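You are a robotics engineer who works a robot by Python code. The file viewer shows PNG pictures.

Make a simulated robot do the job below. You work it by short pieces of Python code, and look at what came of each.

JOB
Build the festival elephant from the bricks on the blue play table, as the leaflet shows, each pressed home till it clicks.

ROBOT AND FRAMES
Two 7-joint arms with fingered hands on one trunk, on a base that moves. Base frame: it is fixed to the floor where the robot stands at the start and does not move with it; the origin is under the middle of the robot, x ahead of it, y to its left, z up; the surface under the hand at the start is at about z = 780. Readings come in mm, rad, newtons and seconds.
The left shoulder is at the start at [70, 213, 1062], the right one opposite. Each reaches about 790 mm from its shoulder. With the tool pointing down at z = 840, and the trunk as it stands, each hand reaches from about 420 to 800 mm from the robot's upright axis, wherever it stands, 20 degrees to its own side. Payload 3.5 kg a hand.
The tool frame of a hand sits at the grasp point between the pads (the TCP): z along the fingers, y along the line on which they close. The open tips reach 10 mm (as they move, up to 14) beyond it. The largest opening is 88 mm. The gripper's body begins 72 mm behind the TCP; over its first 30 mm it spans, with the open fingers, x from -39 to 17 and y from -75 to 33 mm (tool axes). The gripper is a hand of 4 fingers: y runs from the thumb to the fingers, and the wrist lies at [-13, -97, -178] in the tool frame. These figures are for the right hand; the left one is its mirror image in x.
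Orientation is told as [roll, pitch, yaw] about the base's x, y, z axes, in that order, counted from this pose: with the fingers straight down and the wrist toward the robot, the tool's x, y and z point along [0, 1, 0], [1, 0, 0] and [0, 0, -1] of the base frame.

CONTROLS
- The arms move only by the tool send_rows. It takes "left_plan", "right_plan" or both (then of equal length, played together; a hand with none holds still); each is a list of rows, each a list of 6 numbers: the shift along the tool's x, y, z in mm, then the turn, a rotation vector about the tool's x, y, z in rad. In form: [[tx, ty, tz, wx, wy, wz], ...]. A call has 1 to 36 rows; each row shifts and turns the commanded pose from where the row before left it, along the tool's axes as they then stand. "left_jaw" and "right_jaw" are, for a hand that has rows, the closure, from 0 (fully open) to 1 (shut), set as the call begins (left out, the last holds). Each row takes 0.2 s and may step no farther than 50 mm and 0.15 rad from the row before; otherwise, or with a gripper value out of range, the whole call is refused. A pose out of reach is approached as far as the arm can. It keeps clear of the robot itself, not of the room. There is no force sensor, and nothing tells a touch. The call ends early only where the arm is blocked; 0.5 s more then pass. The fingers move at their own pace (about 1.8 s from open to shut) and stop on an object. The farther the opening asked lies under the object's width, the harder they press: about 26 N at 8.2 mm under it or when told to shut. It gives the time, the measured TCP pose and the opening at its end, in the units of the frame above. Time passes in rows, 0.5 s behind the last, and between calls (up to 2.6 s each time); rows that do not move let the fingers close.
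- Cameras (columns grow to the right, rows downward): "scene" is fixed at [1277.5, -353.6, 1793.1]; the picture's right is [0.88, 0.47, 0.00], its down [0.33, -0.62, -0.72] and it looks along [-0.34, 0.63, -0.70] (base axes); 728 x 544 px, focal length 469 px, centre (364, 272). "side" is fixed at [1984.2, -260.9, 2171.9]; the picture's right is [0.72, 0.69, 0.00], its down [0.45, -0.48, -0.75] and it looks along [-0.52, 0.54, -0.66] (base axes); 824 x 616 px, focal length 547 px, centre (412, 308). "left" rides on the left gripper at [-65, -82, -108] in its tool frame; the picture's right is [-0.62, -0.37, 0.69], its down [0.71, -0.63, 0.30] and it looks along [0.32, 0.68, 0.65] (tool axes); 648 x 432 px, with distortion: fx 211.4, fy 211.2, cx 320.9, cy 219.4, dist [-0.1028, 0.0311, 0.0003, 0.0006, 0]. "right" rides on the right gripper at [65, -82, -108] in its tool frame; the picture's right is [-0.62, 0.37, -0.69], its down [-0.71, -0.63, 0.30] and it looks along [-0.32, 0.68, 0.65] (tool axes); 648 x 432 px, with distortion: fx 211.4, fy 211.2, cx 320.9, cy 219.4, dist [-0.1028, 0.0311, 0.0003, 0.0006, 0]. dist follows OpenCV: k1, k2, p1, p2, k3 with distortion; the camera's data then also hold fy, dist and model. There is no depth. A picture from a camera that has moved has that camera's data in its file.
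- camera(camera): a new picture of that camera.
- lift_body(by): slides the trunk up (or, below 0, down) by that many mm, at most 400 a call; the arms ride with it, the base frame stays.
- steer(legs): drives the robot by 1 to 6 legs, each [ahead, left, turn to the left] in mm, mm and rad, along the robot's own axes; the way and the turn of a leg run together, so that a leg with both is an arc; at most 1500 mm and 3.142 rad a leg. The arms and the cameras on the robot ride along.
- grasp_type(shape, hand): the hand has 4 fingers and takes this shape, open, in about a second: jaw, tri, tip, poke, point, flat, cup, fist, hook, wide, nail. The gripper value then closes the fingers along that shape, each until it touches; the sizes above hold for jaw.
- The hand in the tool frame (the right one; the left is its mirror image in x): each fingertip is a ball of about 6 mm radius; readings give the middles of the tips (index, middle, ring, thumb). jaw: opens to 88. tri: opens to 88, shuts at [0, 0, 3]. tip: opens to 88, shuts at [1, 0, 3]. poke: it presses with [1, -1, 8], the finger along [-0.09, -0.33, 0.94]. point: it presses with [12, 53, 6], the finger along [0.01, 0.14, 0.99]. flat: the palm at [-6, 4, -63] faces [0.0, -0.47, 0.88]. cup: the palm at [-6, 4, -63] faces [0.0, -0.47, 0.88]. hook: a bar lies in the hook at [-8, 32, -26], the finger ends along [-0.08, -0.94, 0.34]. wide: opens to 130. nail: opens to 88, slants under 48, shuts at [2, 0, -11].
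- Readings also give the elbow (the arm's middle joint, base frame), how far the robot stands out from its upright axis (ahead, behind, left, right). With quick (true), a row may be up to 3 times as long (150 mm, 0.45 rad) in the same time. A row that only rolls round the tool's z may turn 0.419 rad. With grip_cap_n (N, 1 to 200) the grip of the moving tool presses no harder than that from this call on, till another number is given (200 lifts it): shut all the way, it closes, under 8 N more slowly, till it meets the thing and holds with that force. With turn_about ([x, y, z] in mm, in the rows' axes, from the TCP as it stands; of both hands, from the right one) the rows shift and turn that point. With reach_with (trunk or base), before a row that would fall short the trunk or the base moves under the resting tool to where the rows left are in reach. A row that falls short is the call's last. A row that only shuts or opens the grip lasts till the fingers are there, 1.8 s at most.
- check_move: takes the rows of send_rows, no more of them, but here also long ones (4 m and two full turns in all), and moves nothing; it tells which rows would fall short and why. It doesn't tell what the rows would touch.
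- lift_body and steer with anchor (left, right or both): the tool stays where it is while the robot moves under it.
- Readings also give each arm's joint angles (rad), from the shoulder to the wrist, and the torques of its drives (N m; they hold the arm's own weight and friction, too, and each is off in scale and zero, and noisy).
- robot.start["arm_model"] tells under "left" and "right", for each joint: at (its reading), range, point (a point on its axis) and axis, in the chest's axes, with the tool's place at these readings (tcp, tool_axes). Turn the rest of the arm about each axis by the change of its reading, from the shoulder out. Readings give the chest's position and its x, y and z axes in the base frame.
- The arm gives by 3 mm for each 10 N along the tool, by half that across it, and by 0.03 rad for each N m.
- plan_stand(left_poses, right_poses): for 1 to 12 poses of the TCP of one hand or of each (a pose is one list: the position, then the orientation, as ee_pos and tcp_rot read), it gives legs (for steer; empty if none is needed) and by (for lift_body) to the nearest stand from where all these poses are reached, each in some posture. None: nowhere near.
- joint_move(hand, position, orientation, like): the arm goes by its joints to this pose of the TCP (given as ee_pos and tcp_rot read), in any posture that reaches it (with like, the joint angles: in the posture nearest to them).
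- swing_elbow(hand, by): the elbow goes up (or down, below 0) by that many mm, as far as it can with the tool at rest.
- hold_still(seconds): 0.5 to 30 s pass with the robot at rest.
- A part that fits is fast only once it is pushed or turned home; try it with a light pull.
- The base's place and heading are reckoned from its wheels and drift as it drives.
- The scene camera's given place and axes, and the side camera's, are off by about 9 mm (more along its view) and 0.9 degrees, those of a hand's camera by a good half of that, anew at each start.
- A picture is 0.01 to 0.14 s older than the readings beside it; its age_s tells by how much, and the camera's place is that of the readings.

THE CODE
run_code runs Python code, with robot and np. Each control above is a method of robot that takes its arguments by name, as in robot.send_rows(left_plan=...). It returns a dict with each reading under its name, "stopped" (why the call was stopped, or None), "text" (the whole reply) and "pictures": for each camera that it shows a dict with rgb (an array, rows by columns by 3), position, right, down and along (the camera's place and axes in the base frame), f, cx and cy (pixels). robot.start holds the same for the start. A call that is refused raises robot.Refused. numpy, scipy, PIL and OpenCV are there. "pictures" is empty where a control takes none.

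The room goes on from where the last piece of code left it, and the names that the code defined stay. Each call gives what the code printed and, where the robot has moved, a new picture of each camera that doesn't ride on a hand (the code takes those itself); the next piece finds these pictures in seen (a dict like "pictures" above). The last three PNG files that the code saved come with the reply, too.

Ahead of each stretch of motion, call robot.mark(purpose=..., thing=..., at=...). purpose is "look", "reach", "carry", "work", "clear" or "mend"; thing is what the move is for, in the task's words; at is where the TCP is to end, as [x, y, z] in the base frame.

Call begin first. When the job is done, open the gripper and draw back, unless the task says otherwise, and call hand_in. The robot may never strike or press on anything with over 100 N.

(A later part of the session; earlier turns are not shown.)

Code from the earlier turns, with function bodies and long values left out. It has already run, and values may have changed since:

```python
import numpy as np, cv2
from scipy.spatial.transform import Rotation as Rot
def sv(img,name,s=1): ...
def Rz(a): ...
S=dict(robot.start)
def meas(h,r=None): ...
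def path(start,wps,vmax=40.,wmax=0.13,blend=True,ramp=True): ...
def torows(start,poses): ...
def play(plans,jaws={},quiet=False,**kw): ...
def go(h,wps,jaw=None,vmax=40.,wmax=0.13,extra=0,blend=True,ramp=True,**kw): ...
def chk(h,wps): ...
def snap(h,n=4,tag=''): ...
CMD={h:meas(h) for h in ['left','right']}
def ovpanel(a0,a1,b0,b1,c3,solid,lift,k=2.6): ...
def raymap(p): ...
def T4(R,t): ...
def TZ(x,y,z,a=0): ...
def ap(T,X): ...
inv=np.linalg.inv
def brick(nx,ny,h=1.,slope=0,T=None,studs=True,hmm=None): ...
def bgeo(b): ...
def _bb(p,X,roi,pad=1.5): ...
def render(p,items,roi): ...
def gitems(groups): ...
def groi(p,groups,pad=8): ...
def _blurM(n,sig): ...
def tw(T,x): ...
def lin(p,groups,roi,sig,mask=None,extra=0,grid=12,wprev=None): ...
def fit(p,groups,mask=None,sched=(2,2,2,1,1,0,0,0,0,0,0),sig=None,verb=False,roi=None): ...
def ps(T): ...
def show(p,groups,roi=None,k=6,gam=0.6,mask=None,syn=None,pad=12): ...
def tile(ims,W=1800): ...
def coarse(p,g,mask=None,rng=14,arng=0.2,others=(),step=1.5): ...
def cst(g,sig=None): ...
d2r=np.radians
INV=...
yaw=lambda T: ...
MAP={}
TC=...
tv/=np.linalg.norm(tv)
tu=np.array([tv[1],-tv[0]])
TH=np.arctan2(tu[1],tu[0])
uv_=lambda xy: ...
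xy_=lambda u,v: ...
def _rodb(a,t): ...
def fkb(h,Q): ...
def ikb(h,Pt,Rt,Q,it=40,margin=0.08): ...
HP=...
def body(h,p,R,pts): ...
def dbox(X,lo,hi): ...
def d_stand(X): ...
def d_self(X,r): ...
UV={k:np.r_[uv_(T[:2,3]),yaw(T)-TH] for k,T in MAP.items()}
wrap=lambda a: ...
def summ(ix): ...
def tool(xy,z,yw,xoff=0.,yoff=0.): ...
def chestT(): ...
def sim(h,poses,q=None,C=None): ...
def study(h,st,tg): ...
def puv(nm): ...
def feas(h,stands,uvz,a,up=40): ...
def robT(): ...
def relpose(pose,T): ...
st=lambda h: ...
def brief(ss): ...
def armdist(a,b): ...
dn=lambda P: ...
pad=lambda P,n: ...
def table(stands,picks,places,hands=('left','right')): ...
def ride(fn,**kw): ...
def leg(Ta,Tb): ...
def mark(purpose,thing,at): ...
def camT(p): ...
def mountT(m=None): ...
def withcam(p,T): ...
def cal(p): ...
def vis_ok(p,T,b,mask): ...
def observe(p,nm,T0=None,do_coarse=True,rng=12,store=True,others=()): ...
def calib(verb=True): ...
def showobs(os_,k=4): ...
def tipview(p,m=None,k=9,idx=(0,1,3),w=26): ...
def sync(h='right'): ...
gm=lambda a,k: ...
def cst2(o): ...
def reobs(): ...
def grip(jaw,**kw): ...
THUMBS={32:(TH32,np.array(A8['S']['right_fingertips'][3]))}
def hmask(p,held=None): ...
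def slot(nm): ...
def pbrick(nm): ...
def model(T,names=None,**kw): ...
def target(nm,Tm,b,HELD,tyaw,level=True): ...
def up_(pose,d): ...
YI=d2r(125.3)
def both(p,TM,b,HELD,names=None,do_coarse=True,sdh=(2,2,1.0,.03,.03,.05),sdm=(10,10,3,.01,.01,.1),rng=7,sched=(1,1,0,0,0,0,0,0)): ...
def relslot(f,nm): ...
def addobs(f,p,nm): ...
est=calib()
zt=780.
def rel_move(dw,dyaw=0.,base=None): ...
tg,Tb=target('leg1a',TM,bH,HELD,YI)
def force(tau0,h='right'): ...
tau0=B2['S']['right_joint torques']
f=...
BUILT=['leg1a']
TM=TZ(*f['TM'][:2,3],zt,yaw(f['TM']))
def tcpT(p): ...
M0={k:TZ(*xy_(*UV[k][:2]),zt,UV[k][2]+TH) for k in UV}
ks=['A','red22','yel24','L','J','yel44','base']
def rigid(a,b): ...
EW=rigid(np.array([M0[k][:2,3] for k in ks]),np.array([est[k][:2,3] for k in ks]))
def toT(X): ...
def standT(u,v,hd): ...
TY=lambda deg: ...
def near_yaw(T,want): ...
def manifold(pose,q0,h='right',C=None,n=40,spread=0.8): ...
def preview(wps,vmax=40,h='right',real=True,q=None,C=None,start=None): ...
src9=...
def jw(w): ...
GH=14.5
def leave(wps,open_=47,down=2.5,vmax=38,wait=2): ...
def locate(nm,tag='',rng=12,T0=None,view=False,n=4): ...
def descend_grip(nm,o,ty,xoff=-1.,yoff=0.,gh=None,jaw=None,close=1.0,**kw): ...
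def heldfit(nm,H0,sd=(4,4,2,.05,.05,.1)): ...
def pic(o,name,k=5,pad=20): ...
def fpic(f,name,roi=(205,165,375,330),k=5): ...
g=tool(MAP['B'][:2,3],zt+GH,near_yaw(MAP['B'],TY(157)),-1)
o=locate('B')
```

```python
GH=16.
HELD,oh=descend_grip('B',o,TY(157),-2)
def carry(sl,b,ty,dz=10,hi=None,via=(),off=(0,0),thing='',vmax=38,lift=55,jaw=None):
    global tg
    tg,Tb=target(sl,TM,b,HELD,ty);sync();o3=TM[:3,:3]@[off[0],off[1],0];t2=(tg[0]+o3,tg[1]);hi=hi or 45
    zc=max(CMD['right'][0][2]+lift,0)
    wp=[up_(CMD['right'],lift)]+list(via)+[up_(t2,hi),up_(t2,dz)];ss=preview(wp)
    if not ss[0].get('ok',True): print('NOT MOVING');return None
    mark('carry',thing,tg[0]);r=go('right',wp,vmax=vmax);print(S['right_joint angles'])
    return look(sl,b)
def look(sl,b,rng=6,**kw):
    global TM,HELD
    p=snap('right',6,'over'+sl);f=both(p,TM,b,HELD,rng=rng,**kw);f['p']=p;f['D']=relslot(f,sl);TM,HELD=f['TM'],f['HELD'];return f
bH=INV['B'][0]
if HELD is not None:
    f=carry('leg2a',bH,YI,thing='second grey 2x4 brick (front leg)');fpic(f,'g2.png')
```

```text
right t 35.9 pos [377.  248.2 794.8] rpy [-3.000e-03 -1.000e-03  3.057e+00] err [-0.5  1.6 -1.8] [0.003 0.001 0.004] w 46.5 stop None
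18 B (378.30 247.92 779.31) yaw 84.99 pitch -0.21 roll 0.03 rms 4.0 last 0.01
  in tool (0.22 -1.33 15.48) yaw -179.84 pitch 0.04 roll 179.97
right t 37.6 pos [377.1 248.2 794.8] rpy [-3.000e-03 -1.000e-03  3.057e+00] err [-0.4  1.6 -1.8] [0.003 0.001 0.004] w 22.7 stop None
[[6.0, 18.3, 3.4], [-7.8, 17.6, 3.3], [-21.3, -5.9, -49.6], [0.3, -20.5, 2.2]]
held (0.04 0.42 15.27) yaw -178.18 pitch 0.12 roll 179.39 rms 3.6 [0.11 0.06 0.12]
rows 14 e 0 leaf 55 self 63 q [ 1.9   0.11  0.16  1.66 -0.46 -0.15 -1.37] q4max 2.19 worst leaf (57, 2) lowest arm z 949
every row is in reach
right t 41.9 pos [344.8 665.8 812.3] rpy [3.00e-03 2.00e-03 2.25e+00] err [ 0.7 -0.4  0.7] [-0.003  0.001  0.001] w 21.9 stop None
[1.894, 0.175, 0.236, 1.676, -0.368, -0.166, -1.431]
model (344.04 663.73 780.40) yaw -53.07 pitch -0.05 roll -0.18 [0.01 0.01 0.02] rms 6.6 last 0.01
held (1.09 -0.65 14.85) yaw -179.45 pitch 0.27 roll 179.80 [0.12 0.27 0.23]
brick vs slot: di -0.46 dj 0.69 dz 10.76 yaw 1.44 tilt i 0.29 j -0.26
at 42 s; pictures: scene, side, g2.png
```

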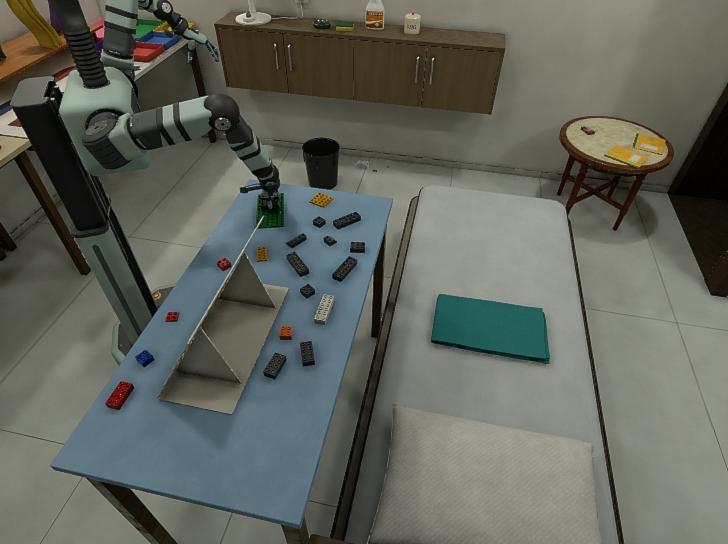

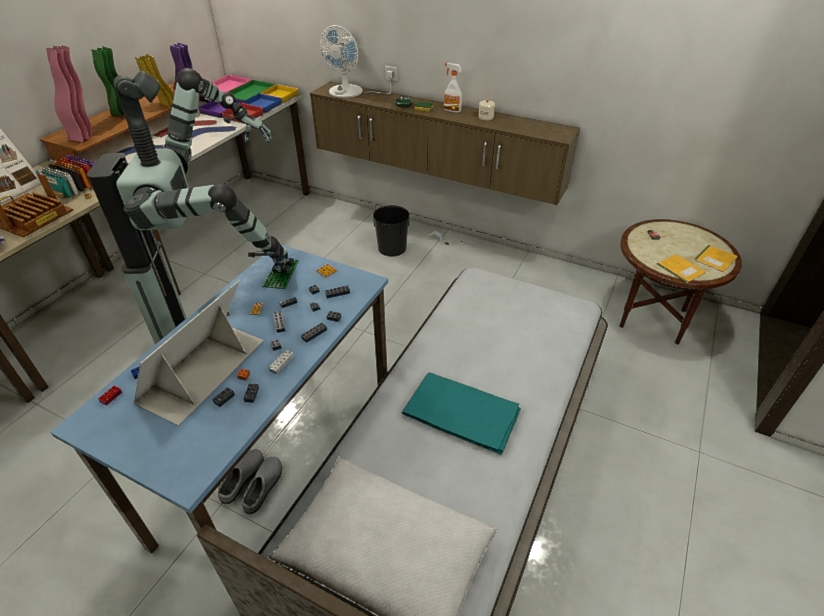

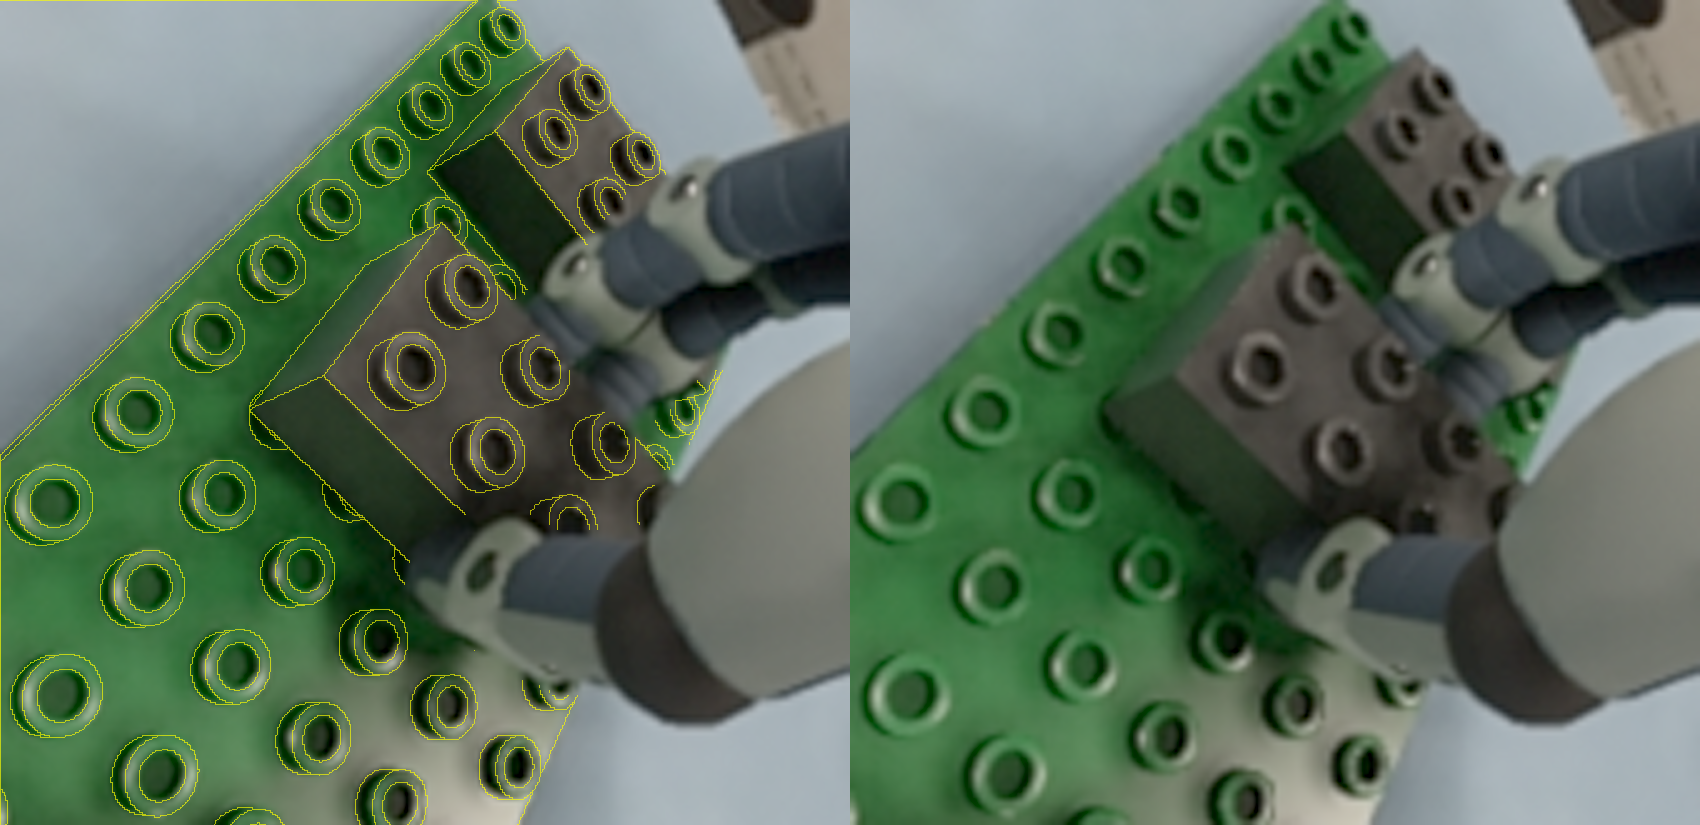

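```python
def press(sl,b,ty,depth=15,thing='',comp=0.15,start=5.5,bias=(0,0)):
    global tg,tau0
    tg,Tb=target(sl,TM,b,HELD,ty);sync();tau0=S['right_joint torques'];tg=(tg[0]+TM[:3,:3]@[bias[0],bias[1],0],tg[1])
    mark('work',thing+': press home',tg[0]);ydir=tg[1][:,1]
    P=path(CMD['right'],[up_(tg,start)],8,ramp=False)+[up_(tg,3.)]
    for z in np.linspace(3,-depth,int(np.ceil((3+depth)/3.6))+1)[1:]: P.append((tg[0]+[0,0,z]-ydir*comp*(3-z),tg[1]))
    r=play({'right':P});print('force in tool',(tg[1].T@force(tau0)).round(1))
    return look(sl,b,rng=3,sdh=(3,3,4,.05,.05,.05))
def deeper(sl,b,d,comp=0.15):
    c=CMD['right'];r=go('right',[(c[0]+[0,0,-d]-c[1][:,1]*comp*d,c[1])],vmax=3.5,blend=False);print('force in tool',(tg[1].T@force(tau0)).round(1))
    return look(sl,b,rng=3,sdh=(3,3,4,.05,.05,.05))
def pull(sl,b,h=1.5):
    z0=TM[2,3];r=go('right',[up_(tg,h)],vmax=8,blend=False)
    global TM_,HELD_
    TM[2,3]+=2;f=look(sl,b,rng=3,sdh=(3,3,4,.05,.05,.05),sdm=(5,5,5,.02,.02,.1));print('plate lifted by %.1f'%((f['TM']@slot(sl))[2,3]-z0-slot(sl)[2,3]));return f
f=press('leg2a',bH,YI,thing='front leg');fpic(f,'g3.png')
```

```text
right t 43.5 pos [345.  665.1 798.6] rpy [-0.01  -0.01   2.225] err [-1.2  2.3 12.1] [ 0.014 -0.002  0.   ] w 22.1 stop None
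force in tool [  3.  -10.7 -44.1]
model (344.61 663.79 779.06) yaw -53.20 pitch 0.04 roll 0.08 [0.01 0.01 0.02] rms 6.5 last 0.01
held (1.13 -0.54 13.29) yaw -179.46 pitch -0.21 roll 179.96 [0.12 0.3  0.24]
brick vs slot: di -0.40 dj 0.11 dz -0.06 yaw 0.13 tilt i 0.28 j 0.50
at 44 s; pictures: scene, side, g3.png
```

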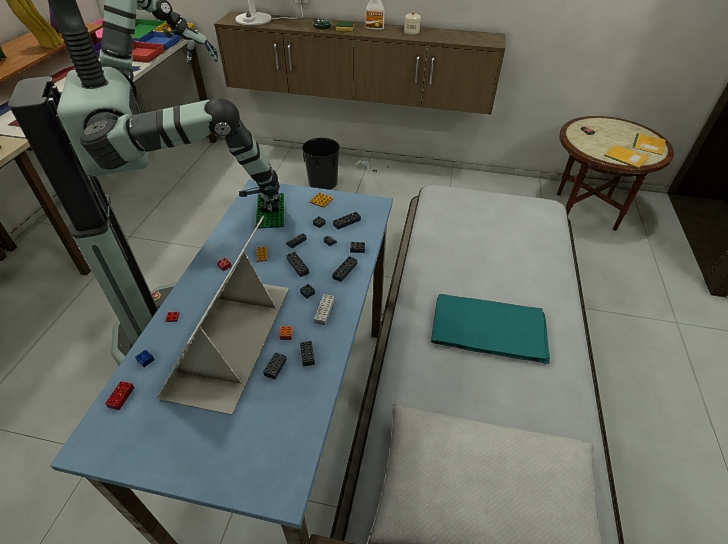

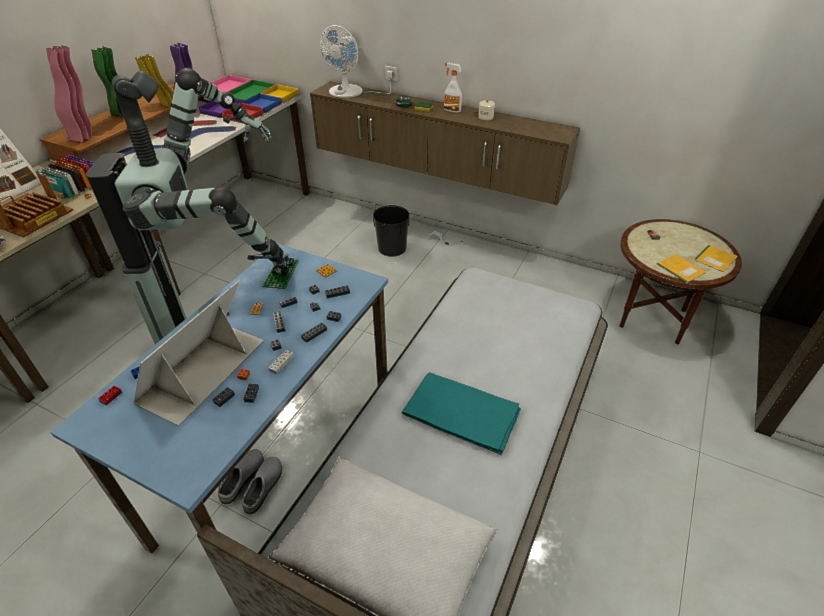

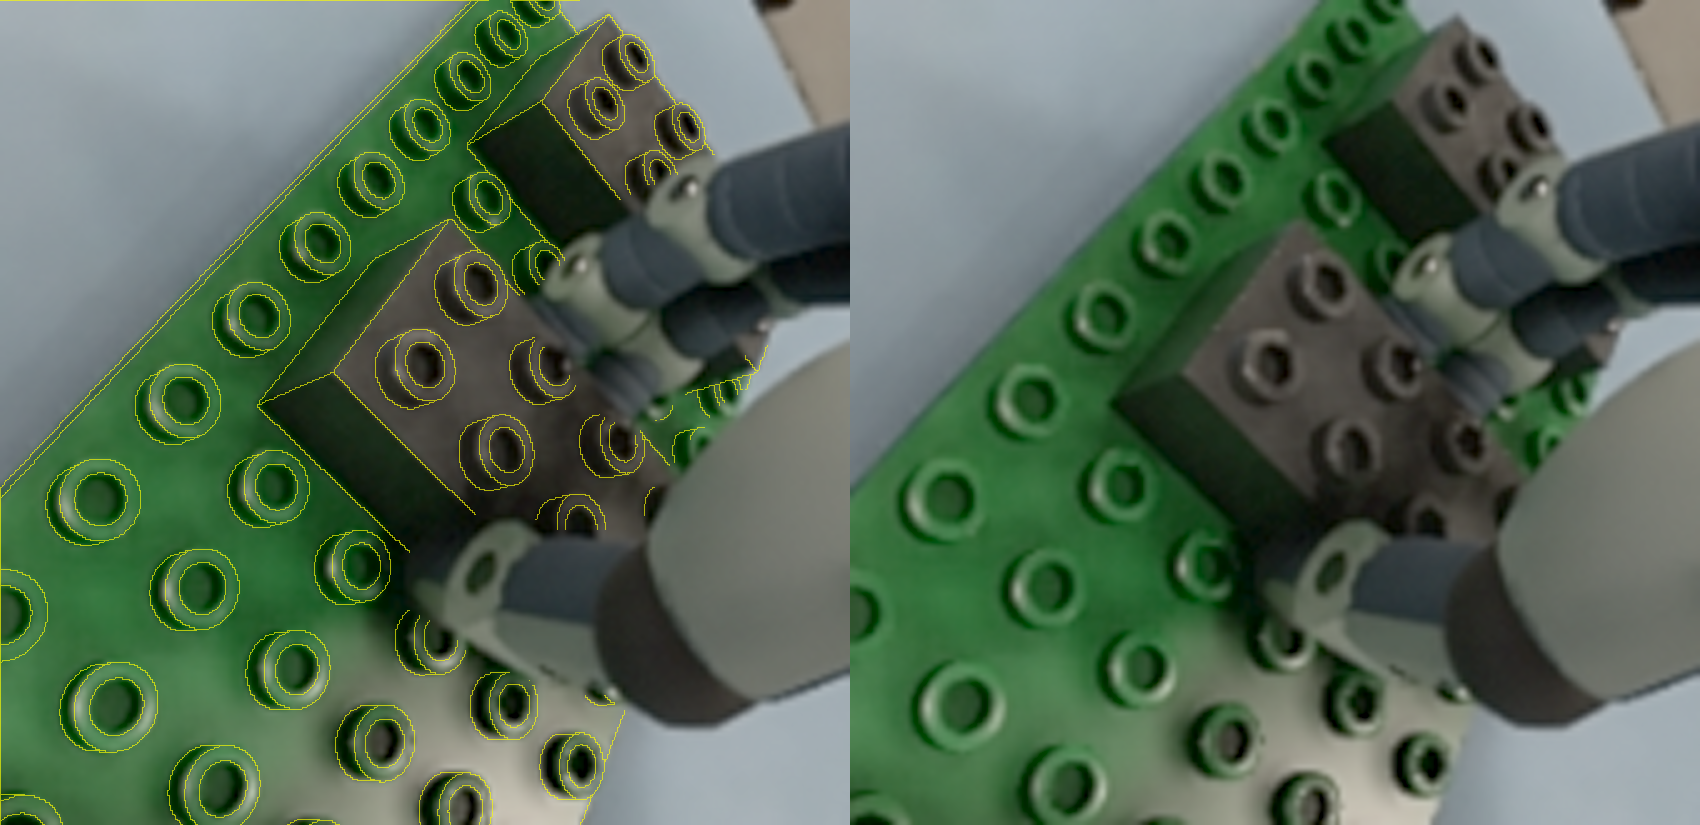

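```python
f=pull('leg2a',bH)
BUILT.append('leg2a');TM=TZ(*TM[:2,3],zt,yaw(TM))
print(ps(MAP['H']),toT(MAP['H'][:3,3]))
for ty in(9,99):
    g=tool(MAP['H'][:2,3],zt+GH,near_yaw(MAP['H'],TY(ty)),-1)
    wp=[up_(CMD['right'],55),up_(g,60),g];ss=preview(wp,real=ty==9)
```

```text
right t 44.7 pos [343.6 665.5 803.3] rpy [-2.000e-03 -2.000e-03  2.225e+00] err [-0.9  0.6  0.3] [ 0.003 -0.     0.   ] w 22.1 stop None
model (343.47 664.57 782.10) yaw -53.69 pitch -0.52 roll 0.38 [0.01 0.01 0.02] rms 7.0 last 0.01
held (0.72 -0.32 14.87) yaw -178.92 pitch 0.46 roll 179.90 [0.12 0.29 0.25]
brick vs slot: di -0.31 dj 0.01 dz 0.03 yaw 0.09 tilt i 0.19 j 0.54
plate lifted by 3.0
(709.81 643.39 780.00) yaw 27.82 pitch 0.00 roll 0.00 [487.72414844 812.46941753 780.        ]
rows 18 e 0 leaf 99 self 70 q [ 1.5   0.29  0.33  0.63  0.28 -0.19 -0.21] q4max 1.76 worst leaf (87, 18) lowest arm z 934
every row is in reach
rows 13 e 83 leaf 30 self 70 q [ 1.24  0.41  0.81  0.12 -0.01 -1.23 -1.78] q4max 1.74 worst leaf (45, 19) lowest arm z 960
at 45 s; pictures: scene, side
```

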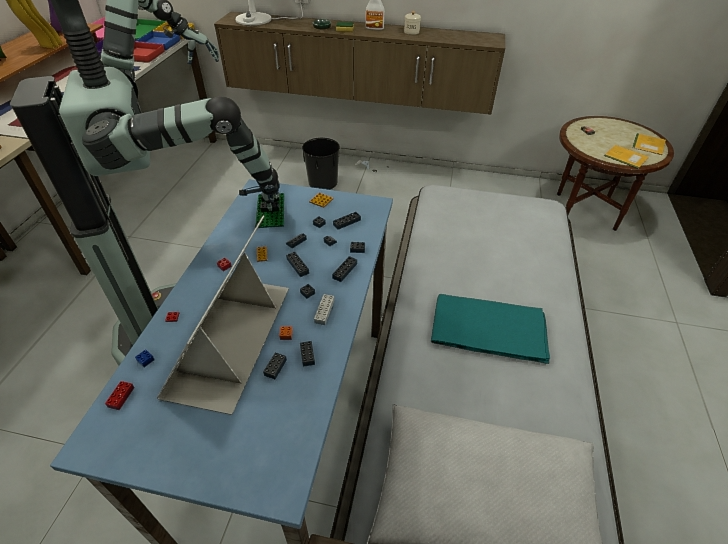

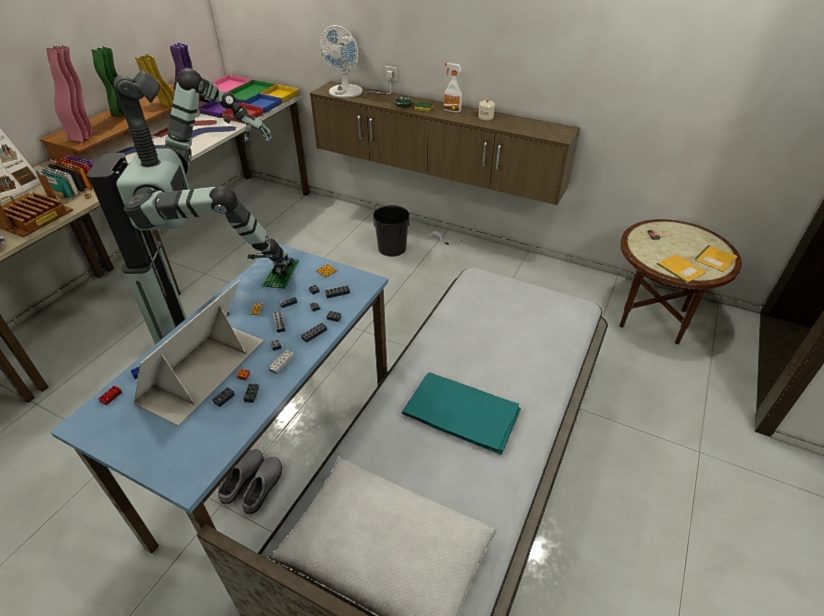

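```python
def togo(nm,ty,thing,via=(),open_=47,xoff=-1,lift=55,hover=30,hi=60,gh=None,down=2.5,check=True,rng=12):
    g=tool(MAP[nm][:2,3],zt+(gh or GH),near_yaw(MAP[nm],ty),xoff)
    wp=[up_(CMD['right'],lift)]+list(via)+[up_(g,hi),up_(g,hover)]
    if check:
        ss=preview(wp)
        if not ss[0].get('ok',True): print('NOT MOVING');return None
    mark('reach',thing,g[0]);r=leave(wp,open_,down);print(S['right_joint angles'])
    return locate(nm,rng=rng)
o=togo('H',TY(9),'grey 2x3 brick',check=False);pic(o,'h1.png',4,30)
for nm in['F','G','K']:
    if vis_ok(o['q'],MAP[nm],INV[nm][0],o['mk'])>0.6: oo=observe(o['p'],nm,store=False)
```

```text
right t 49.8 pos [708.1 644.4 825.5] rpy [ 0.002 -0.002  0.482] err [-1.2  0.1 -0.5] [ 0.003 -0.001 -0.004] w 46.6 stop None
[1.637, 0.323, 0.325, 0.796, 0.309, -0.147, -0.213]
23 H (715.58 640.80 779.24) yaw 27.31 pitch -0.05 roll -0.31 rms 4.3 last 0.02
  in tool (-6.75 4.86 46.26) yaw 90.31 pitch -0.07 roll 179.58
23 F (732.71 535.26 778.98) yaw 88.88 pitch 0.29 roll -0.12 rms 3.9 last 0.02
23 G (613.94 741.63 779.52) yaw 64.17 pitch -0.18 roll -0.35 rms 7.2 last 0.03
23 K (620.10 626.49 779.13) yaw 73.01 pitch -0.07 roll 0.10 rms 3.3 last 0.01
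at 50 s; pictures: scene, side, h1.png
```

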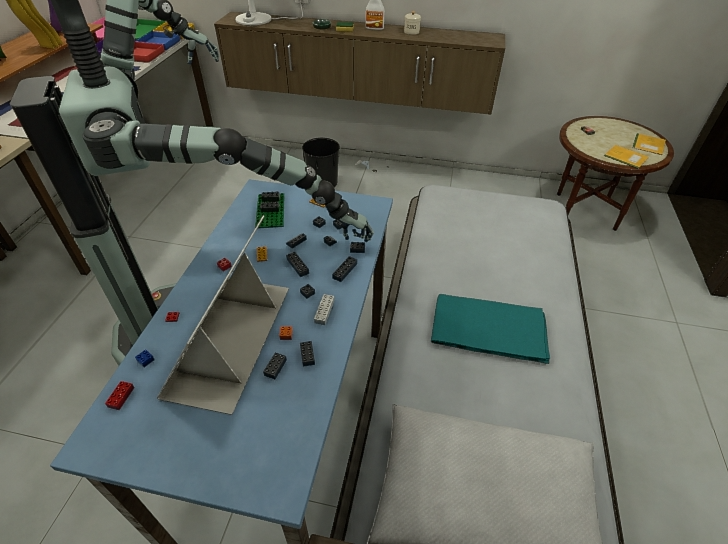

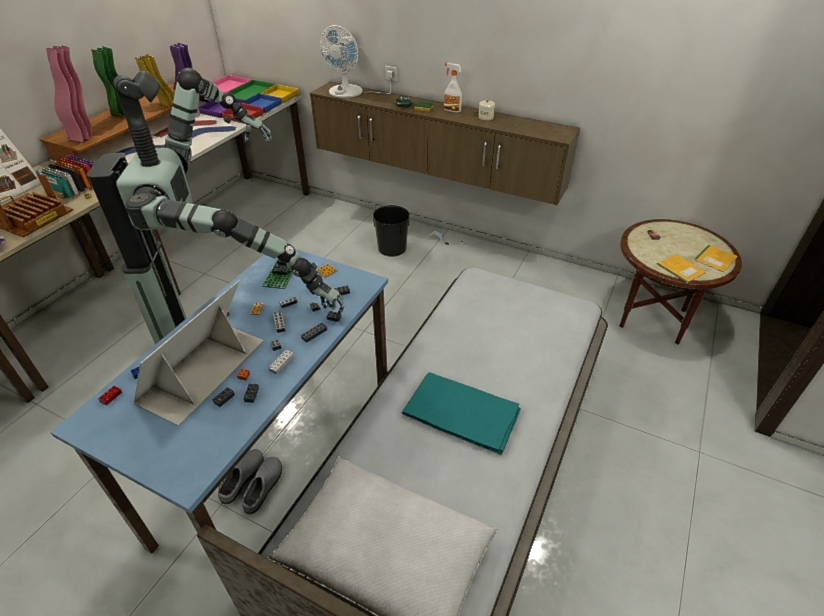

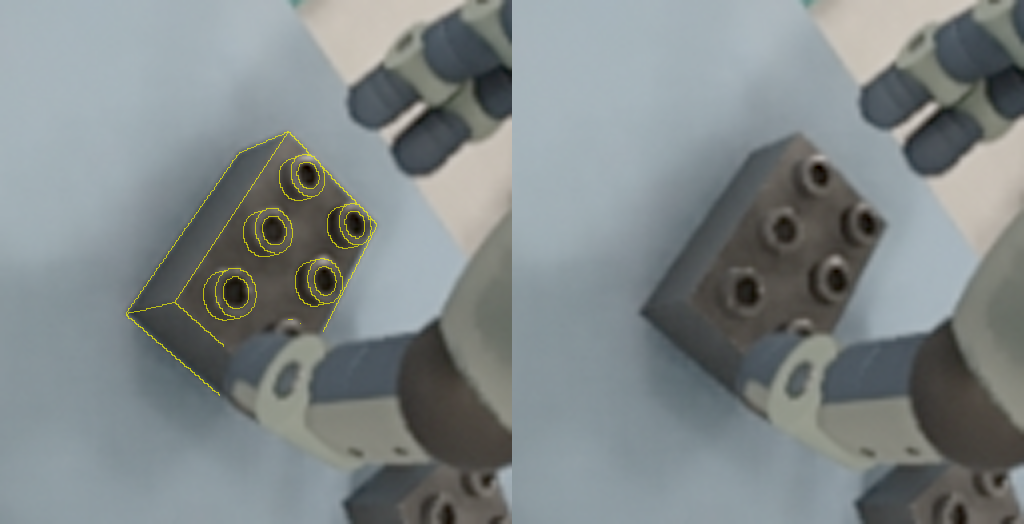

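```python
for nm in['F','G','K']: MAP[nm]=observe(o['p'],nm,store=False)['G']['T']
r_=groi(o['q'],[o['G']],30)
THUMBS[47]=(np.array([(220,385),(228,348),(265,329),(290,335),(305,328),(332,341),(400,342),(433,320),(448,278),(512,203),(512,452),(490,470),(450,470),(420,463),(370,468),(345,475),(268,437),(230,407)])/4-.5+r_[:2],np.array(S['right_fingertips'][3]))
HELD,oh=descend_grip('H',o,TY(9),-1,jaw=jw(63))
bH=INV['H'][0]
if HELD is not None:
    f=carry('trunk0',bH,YI,thing='grey 2x3 brick (foot of the trunk)');fpic(f,'h2.png')
```

```text
23 F (732.71 535.26 778.98) yaw 88.88 pitch 0.29 roll -0.12 rms 3.9 last 0.02
23 G (613.94 741.63 779.52) yaw 64.17 pitch -0.18 roll -0.35 rms 7.2 last 0.03
23 K (620.10 626.49 779.13) yaw 73.01 pitch -0.07 roll 0.10 rms 3.3 last 0.01
right t 51.7 pos [715.4 641.9 796.2] rpy [ 0.004 -0.002  0.482] err [0.3 0.2 1. ] [0.004 0.    0.005] w 61.0 stop None
24 H (716.27 641.28 779.07) yaw 27.35 pitch -0.14 roll -0.09 rms 4.6 last 0.01
  in tool (-1.02 0.45 17.13) yaw 90.27 pitch 0.03 roll 179.68
right t 53.2 pos [715.3 642.  796. ] rpy [ 0.002 -0.002  0.482] err [0.2 0.3 0.8] [ 0.003 -0.001  0.005] w 37.6 stop None
[[6.6, 27.3, 3.6], [-7.0, 26.8, 3.1], [-21.8, -6.2, -49.7], [-0.2, -26.6, 1.8]]
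held (-1.59 1.85 16.77) yaw 90.45 pitch -0.21 roll 179.68 rms 7.3 [0.16 0.04 0.14]
rows 17 e 0 leaf 80 self 85 q [ 1.94  0.31  0.09  1.77 -0.45 -0.17 -1.54] q4max 1.83 worst leaf (74, 20) lowest arm z 951
every row is in reach
right t 57.8 pos [384.2 605.1 813.1] rpy [2.000e-03 1.000e-03 2.207e+00] err [-1.2  0.3  0. ] [-0.002  0.001 -0.005] w 36.2 stop None
[1.946, 0.323, 0.108, 1.782, -0.431, -0.171, -1.55]
model (341.97 662.97 779.99) yaw -53.96 pitch 0.13 roll -0.12 [0.03 0.06 0.05] rms 6.0 last 0.02
held (-0.93 0.97 15.97) yaw 89.84 pitch 0.23 roll 179.49 [0.08 0.29 0.25]
brick vs slot: di -0.46 dj 0.95 dz 11.00 yaw 0.57 tilt i 0.52 j 0.04
at 58 s; pictures: scene, side, h2.png
```

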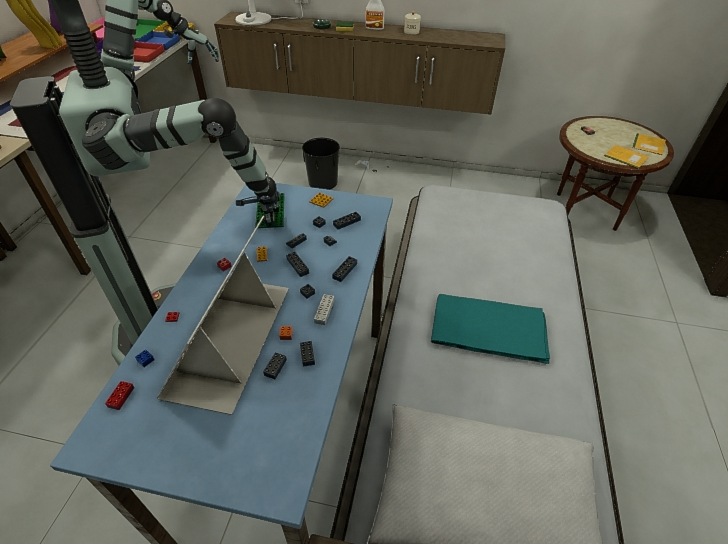

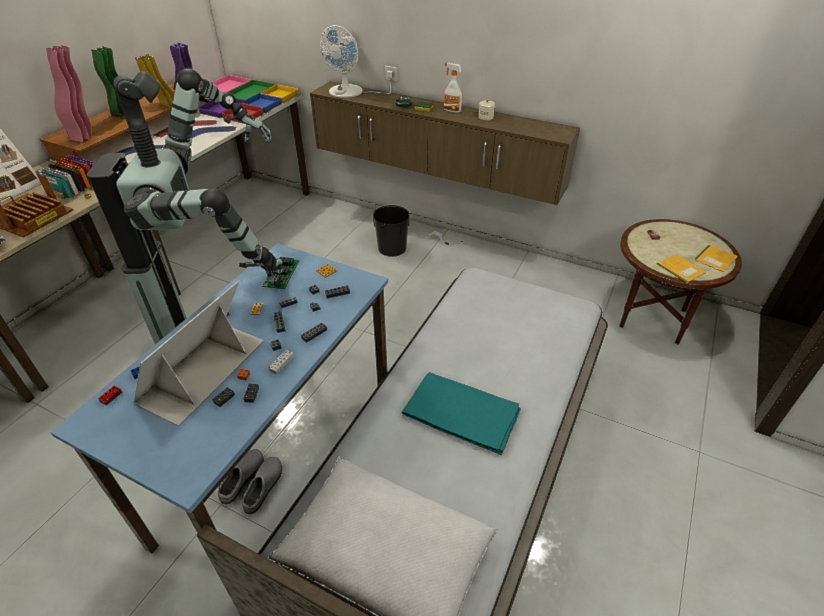

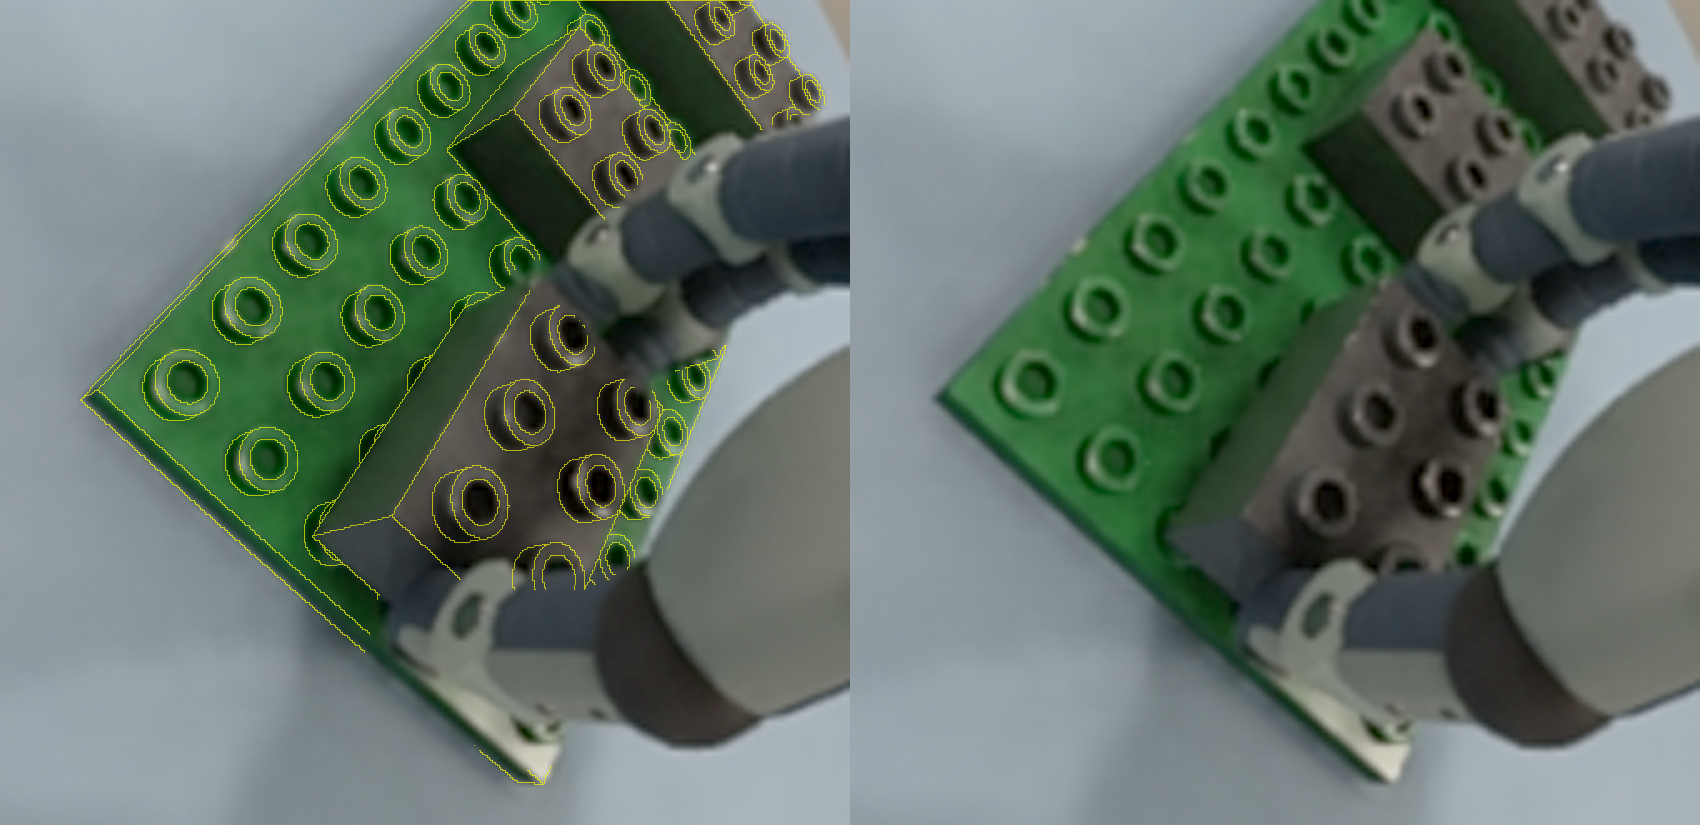

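```python
def seated(f): 
    D=f['D'];e=Rot.from_matrix(D[:3,:3]@Rz(-yaw(D))).as_rotvec();return abs(D[2,3])<0.5 and np.abs(D[:2,3]).max()<0.8 and np.abs(np.degrees(e[:2])).max()<1.2
def finish(sl,b,f):
    global TM
    if not seated(f): print('NOT SEATED');return f
    f=pull(sl,b)
    if seated(f): BUILT.append(sl);TM=TZ(*TM[:2,3],zt,yaw(TM));print('built',BUILT)
    else: print('LOOSE?')
    return f
f=press('trunk0',bH,YI,13,thing='grey 2x3 brick',bias=(-.3,.1));f=finish('trunk0',bH,f);fpic(f,'h3.png',k=4)
```

```text
right t 59.6 pos [384.8 606.7 800. ] rpy [-2.000e-03 -6.000e-03  2.197e+00] err [-0.1  4.2 10.9] [ 0.006  0.002 -0.   ] w 36.1 stop None
force in tool [  2.1  -6.5 -35. ]
model (343.07 665.33 779.77) yaw -54.00 pitch -0.04 roll -0.18 [0.03 0.06 0.05] rms 5.8 last 0.44
held (-1.00 0.93 14.05) yaw 89.66 pitch -0.33 roll 179.70 [0.11 0.39 0.32]
brick vs slot: di -0.15 dj 0.31 dz -0.16 yaw 0.22 tilt i 0.60 j 0.05
right t 60.7 pos [385.2 604.5 805.8] rpy [2.000e-03 5.000e-03 2.195e+00] err [1.7 0.1 2.2] [-0.005 -0.001 -0.002] w 35.8 stop None
model (343.57 662.79 782.69) yaw -53.72 pitch -1.02 roll -0.03 [0.03 0.06 0.05] rms 5.6 last 0.10
held (-1.09 0.78 15.39) yaw 89.26 pitch -0.36 roll 179.48 [0.1  0.36 0.3 ]
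brick vs slot: di -0.05 dj 0.12 dz 0.16 yaw 0.22 tilt i 0.43 j 0.38
plate lifted by 4.2
built ['leg1a', 'leg2a', 'trunk0']
at 61 s; pictures: scene, side, h3.png
```

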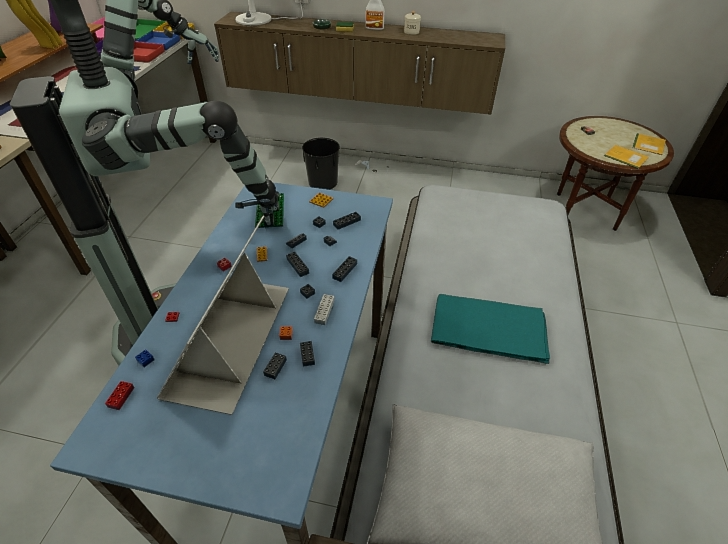

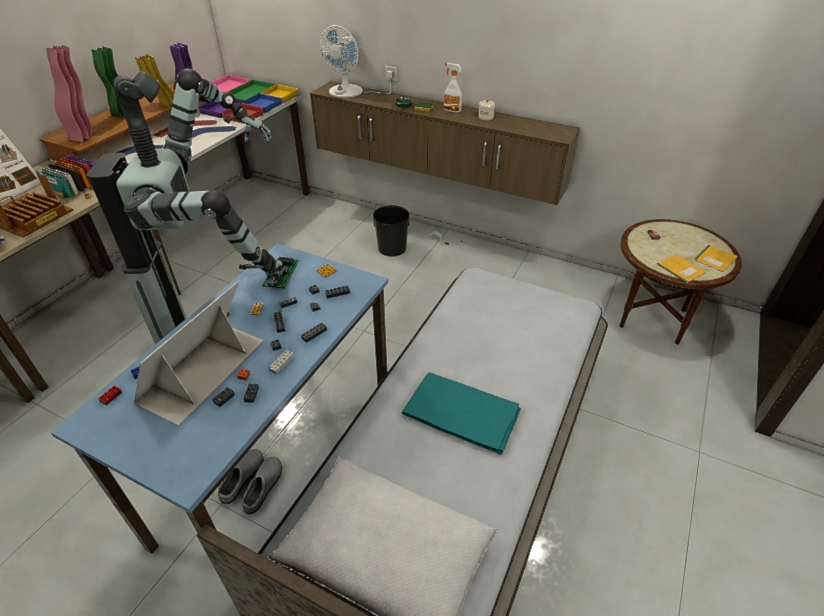

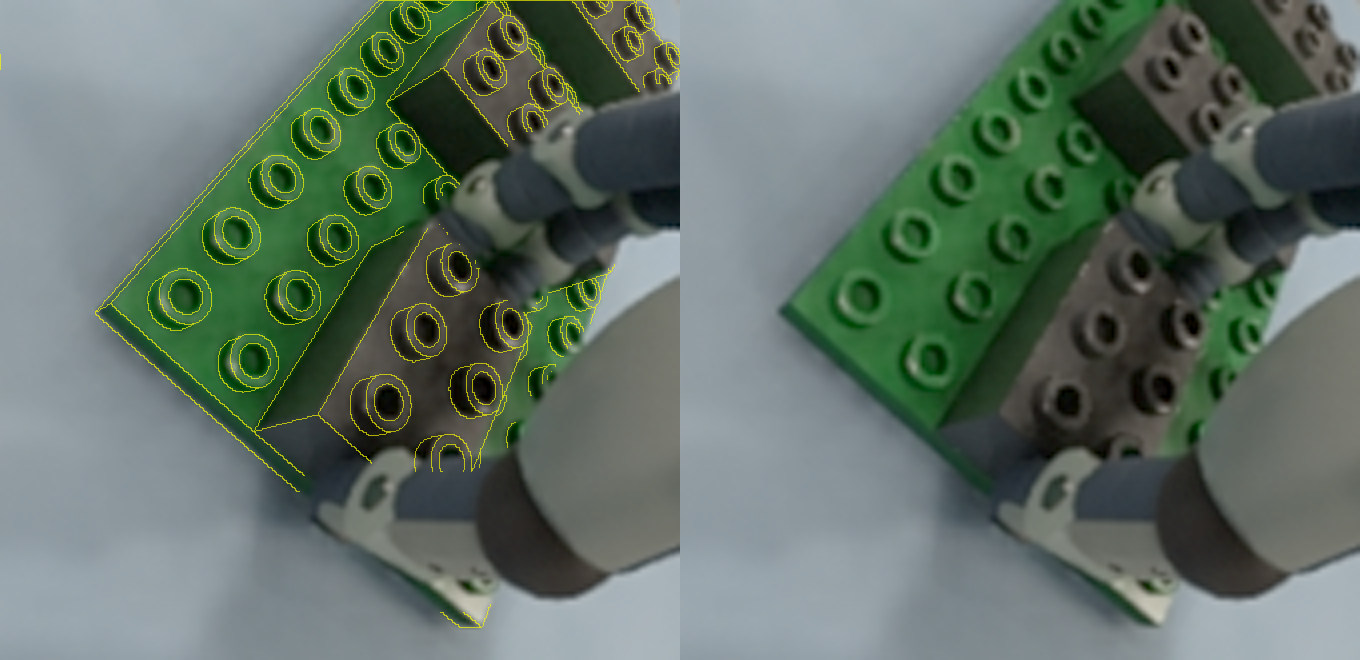

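```python
def pull(sl,b,h=0.5):
    z0=(TM@slot(sl))[2,3];r=go('right',[up_(tg,h)],vmax=8,blend=False)
    TM[2,3]+=1.5;f=look(sl,b,rng=3,sdh=(3,3,4,.05,.05,.05),sdm=(5,5,5,.02,.02,.1));print('plate lifted by %.1f'%((f['TM']@slot(sl))[2,3]-z0));return f
o=togo('J',TY(61),'grey 2x2 brick',open_=58,down=3.5)
if o and o['rms']<8:
    HELD,oh=descend_grip('J',o,TY(61),-1,jaw=jw(48))
    bH=INV['J'][0]
    if HELD is not None:
        f=carry('trunk1',bH,YI,thing='grey 2x2 brick (trunk)');fpic(f,'i1.png')
```

```text
rows 10 e 0 leaf 119 self 85 q [ 1.84  0.32  0.26  1.35 -0.15 -0.06 -0.84] q4max 1.85 worst leaf (102, 19) lowest arm z 964
every row is in reach
right t 63.9 pos [531.5 690.3 826.4] rpy [-1.000e-03  0.000e+00  1.404e+00] err [-0.2  0.1  0.4] [-0.    -0.001 -0.002] w 59.5 stop None
[1.848, 0.333, 0.26, 1.361, -0.147, -0.051, -0.85]
29 J (535.49 687.72 779.41) yaw -9.16 pitch -0.23 roll 0.22 rms 5.3 last 0.01
  in tool (-4.32 -1.88 46.99) yaw 179.61 pitch 0.17 roll -179.78
right t 65.0 pos [534.6 688.5 795.2] rpy [1.000e-03 3.000e-03 1.416e+00] err [ 0.1  0.6 -0.2] [-0.003  0.001  0.005] w 47.8 stop None
30 J (535.65 688.82 779.76) yaw -9.05 pitch -0.09 roll 0.17 rms 4.4 last 0.01
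  in tool (-1.00 0.53 15.44) yaw -179.82 pitch 0.15 roll -179.66
right t 66.7 pos [534.7 688.3 795.6] rpy [1.000e-03 3.000e-03 1.416e+00] err [0.2 0.4 0.2] [-0.003  0.001  0.005] w 21.8 stop None
[[6.5, 17.8, 3.4], [-8.3, 17.5, 2.3], [-21.0, -5.9, -50.1], [0.1, -20.0, 1.8]]
held (-1.23 0.68 15.56) yaw -178.27 pitch 0.09 roll 179.43 rms 4.8 [0.1  0.13 0.17]
rows 10 e 0 leaf 121 self 83 q [ 1.99  0.3   0.11  1.8  -0.44 -0.2  -1.53] q4max 1.83 worst leaf (109, 19) lowest arm z 969
every row is in reach
right t 69.2 pos [380.8 610.  831.2] rpy [-5.000e-03 -2.000e-03  2.235e+00] err [ 0.4 -0.6  0.4] [ 0.005 -0.003  0.001] w 20.9 stop None
[1.998, 0.307, 0.106, 1.81, -0.435, -0.192, -1.546]
model (342.21 662.68 780.74) yaw -53.68 pitch 0.03 roll 0.05 [0.02 0.04 0.04] rms 5.4 last 0.02
held (-0.48 0.42 15.71) yaw -179.66 pitch -0.62 roll 179.45 [0.1  0.41 0.33]
brick vs slot: di 1.62 dj 0.47 dz 9.52 yaw 1.39 tilt i -0.37 j -0.47
at 69 s; pictures: scene, side, i1.png
```

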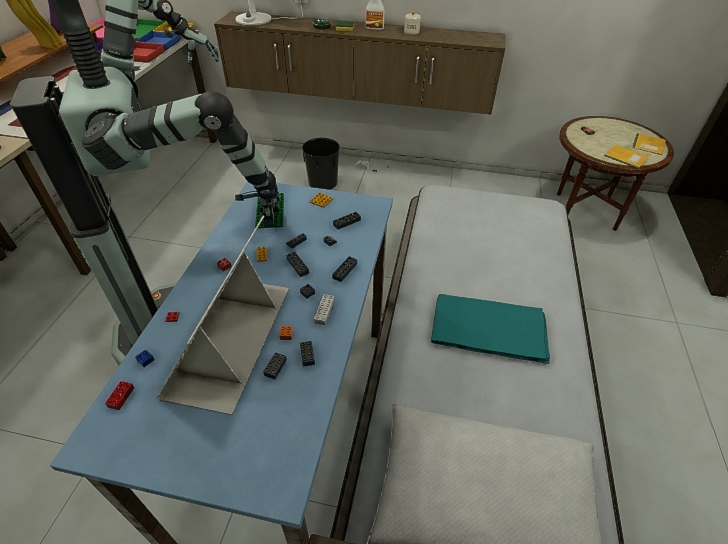

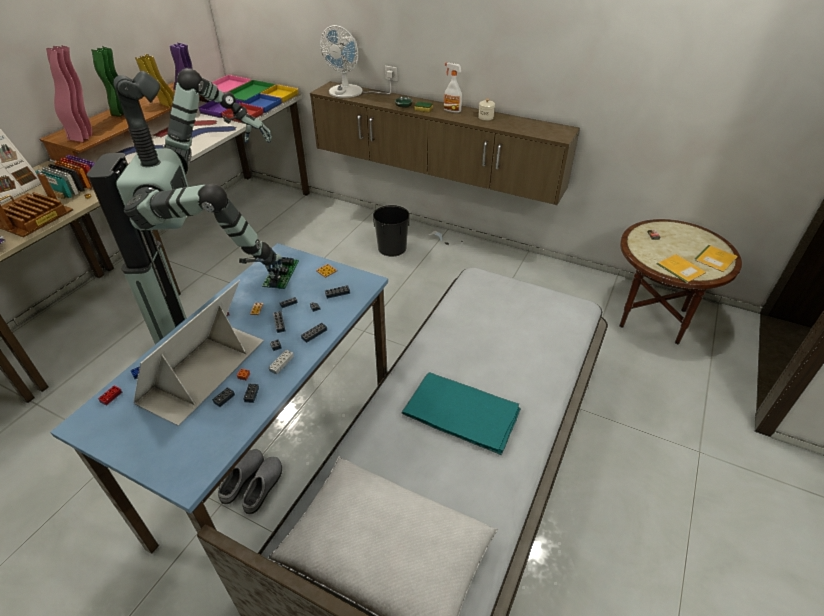

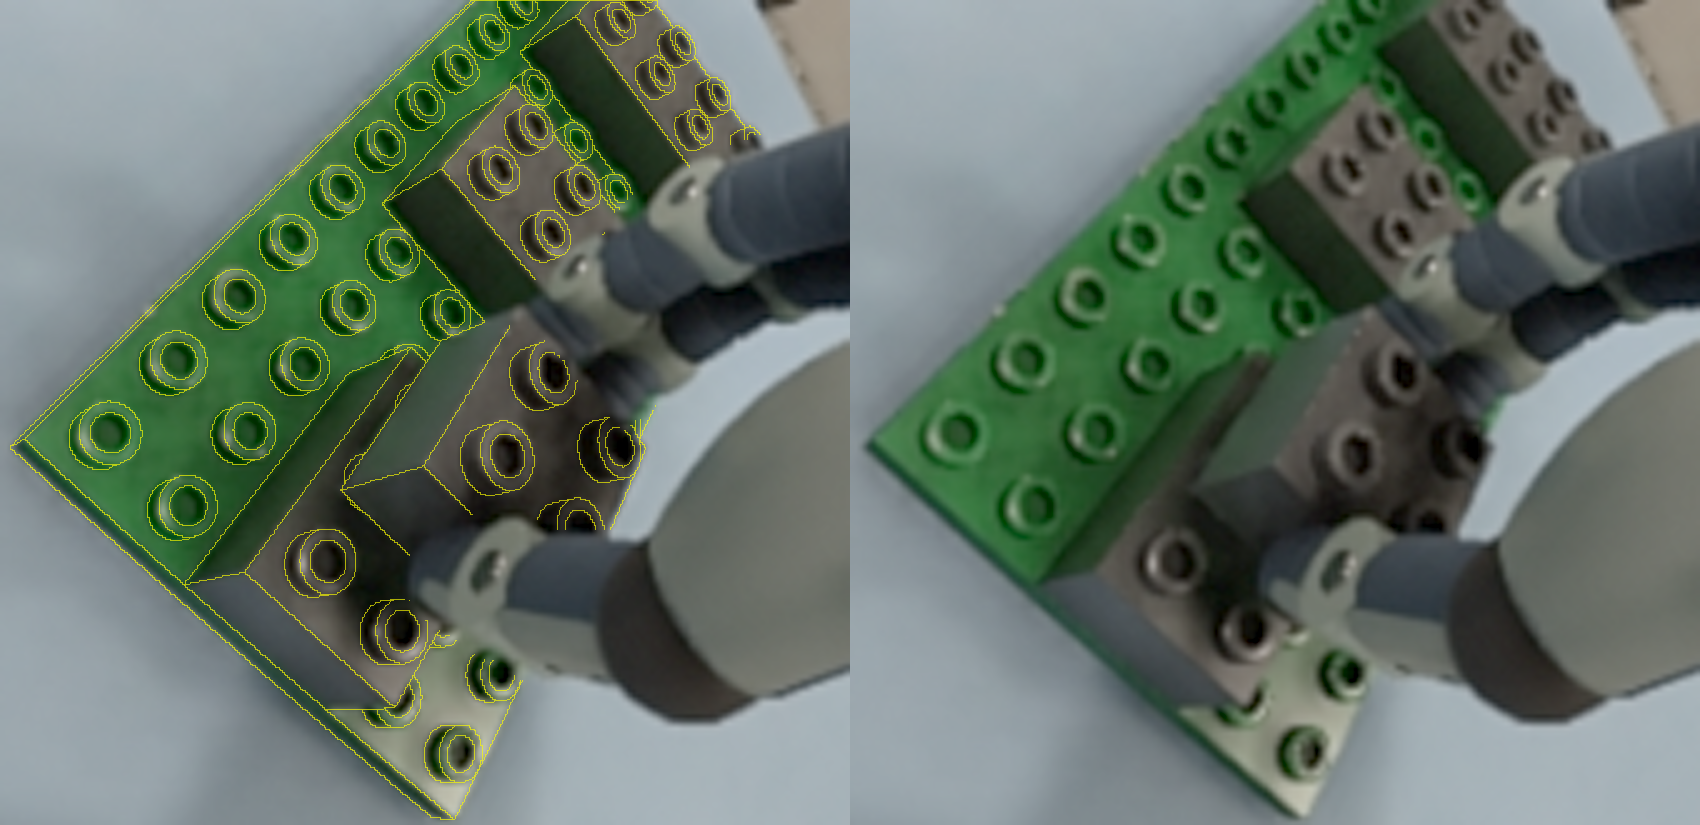

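```python
f=press('trunk1',bH,YI,10,thing='grey 2x2 brick',bias=(-.2,.1));f=finish('trunk1',bH,f);fpic(f,'i2.png',k=4)
```

```text
right t 70.8 pos [380.4 612.1 820. ] rpy [ 2.000e-03 -5.000e-03  2.207e+00] err [-0.2  2.3  8.3] [ 0.003  0.005 -0.004] w 21.6 stop None
force in tool [  2.4  -4.  -21.4]
model (343.71 662.82 781.20) yaw -53.93 pitch 0.01 roll -0.10 [0.02 0.04 0.03] rms 5.5 last 0.02
held (-0.07 -0.85 13.50) yaw -179.79 pitch -0.32 roll 179.61 [0.15 0.53 0.43]
brick vs slot: di 0.18 dj -0.20 dz 0.05 yaw 0.18 tilt i -0.34 j -0.12
right t 71.8 pos [379.  610.5 822.2] rpy [0.003 0.    2.205] err [-0.5 -0.8  0. ] [-0.002  0.002 -0.006] w 21.6 stop None
model (342.32 661.05 782.13) yaw -54.23 pitch -0.32 roll -0.84 [0.02 0.04 0.03] rms 5.4 last 0.01
held (0.05 -0.95 14.15) yaw -179.23 pitch -0.80 roll 179.62 [0.14 0.51 0.42]
brick vs slot: di 0.36 dj -0.24 dz 0.31 yaw -0.20 tilt i -0.13 j -0.06
plate lifted by 1.3
built ['leg1a', 'leg2a', 'trunk0', 'trunk1']
at 72 s; pictures: scene, side, i2.png
```

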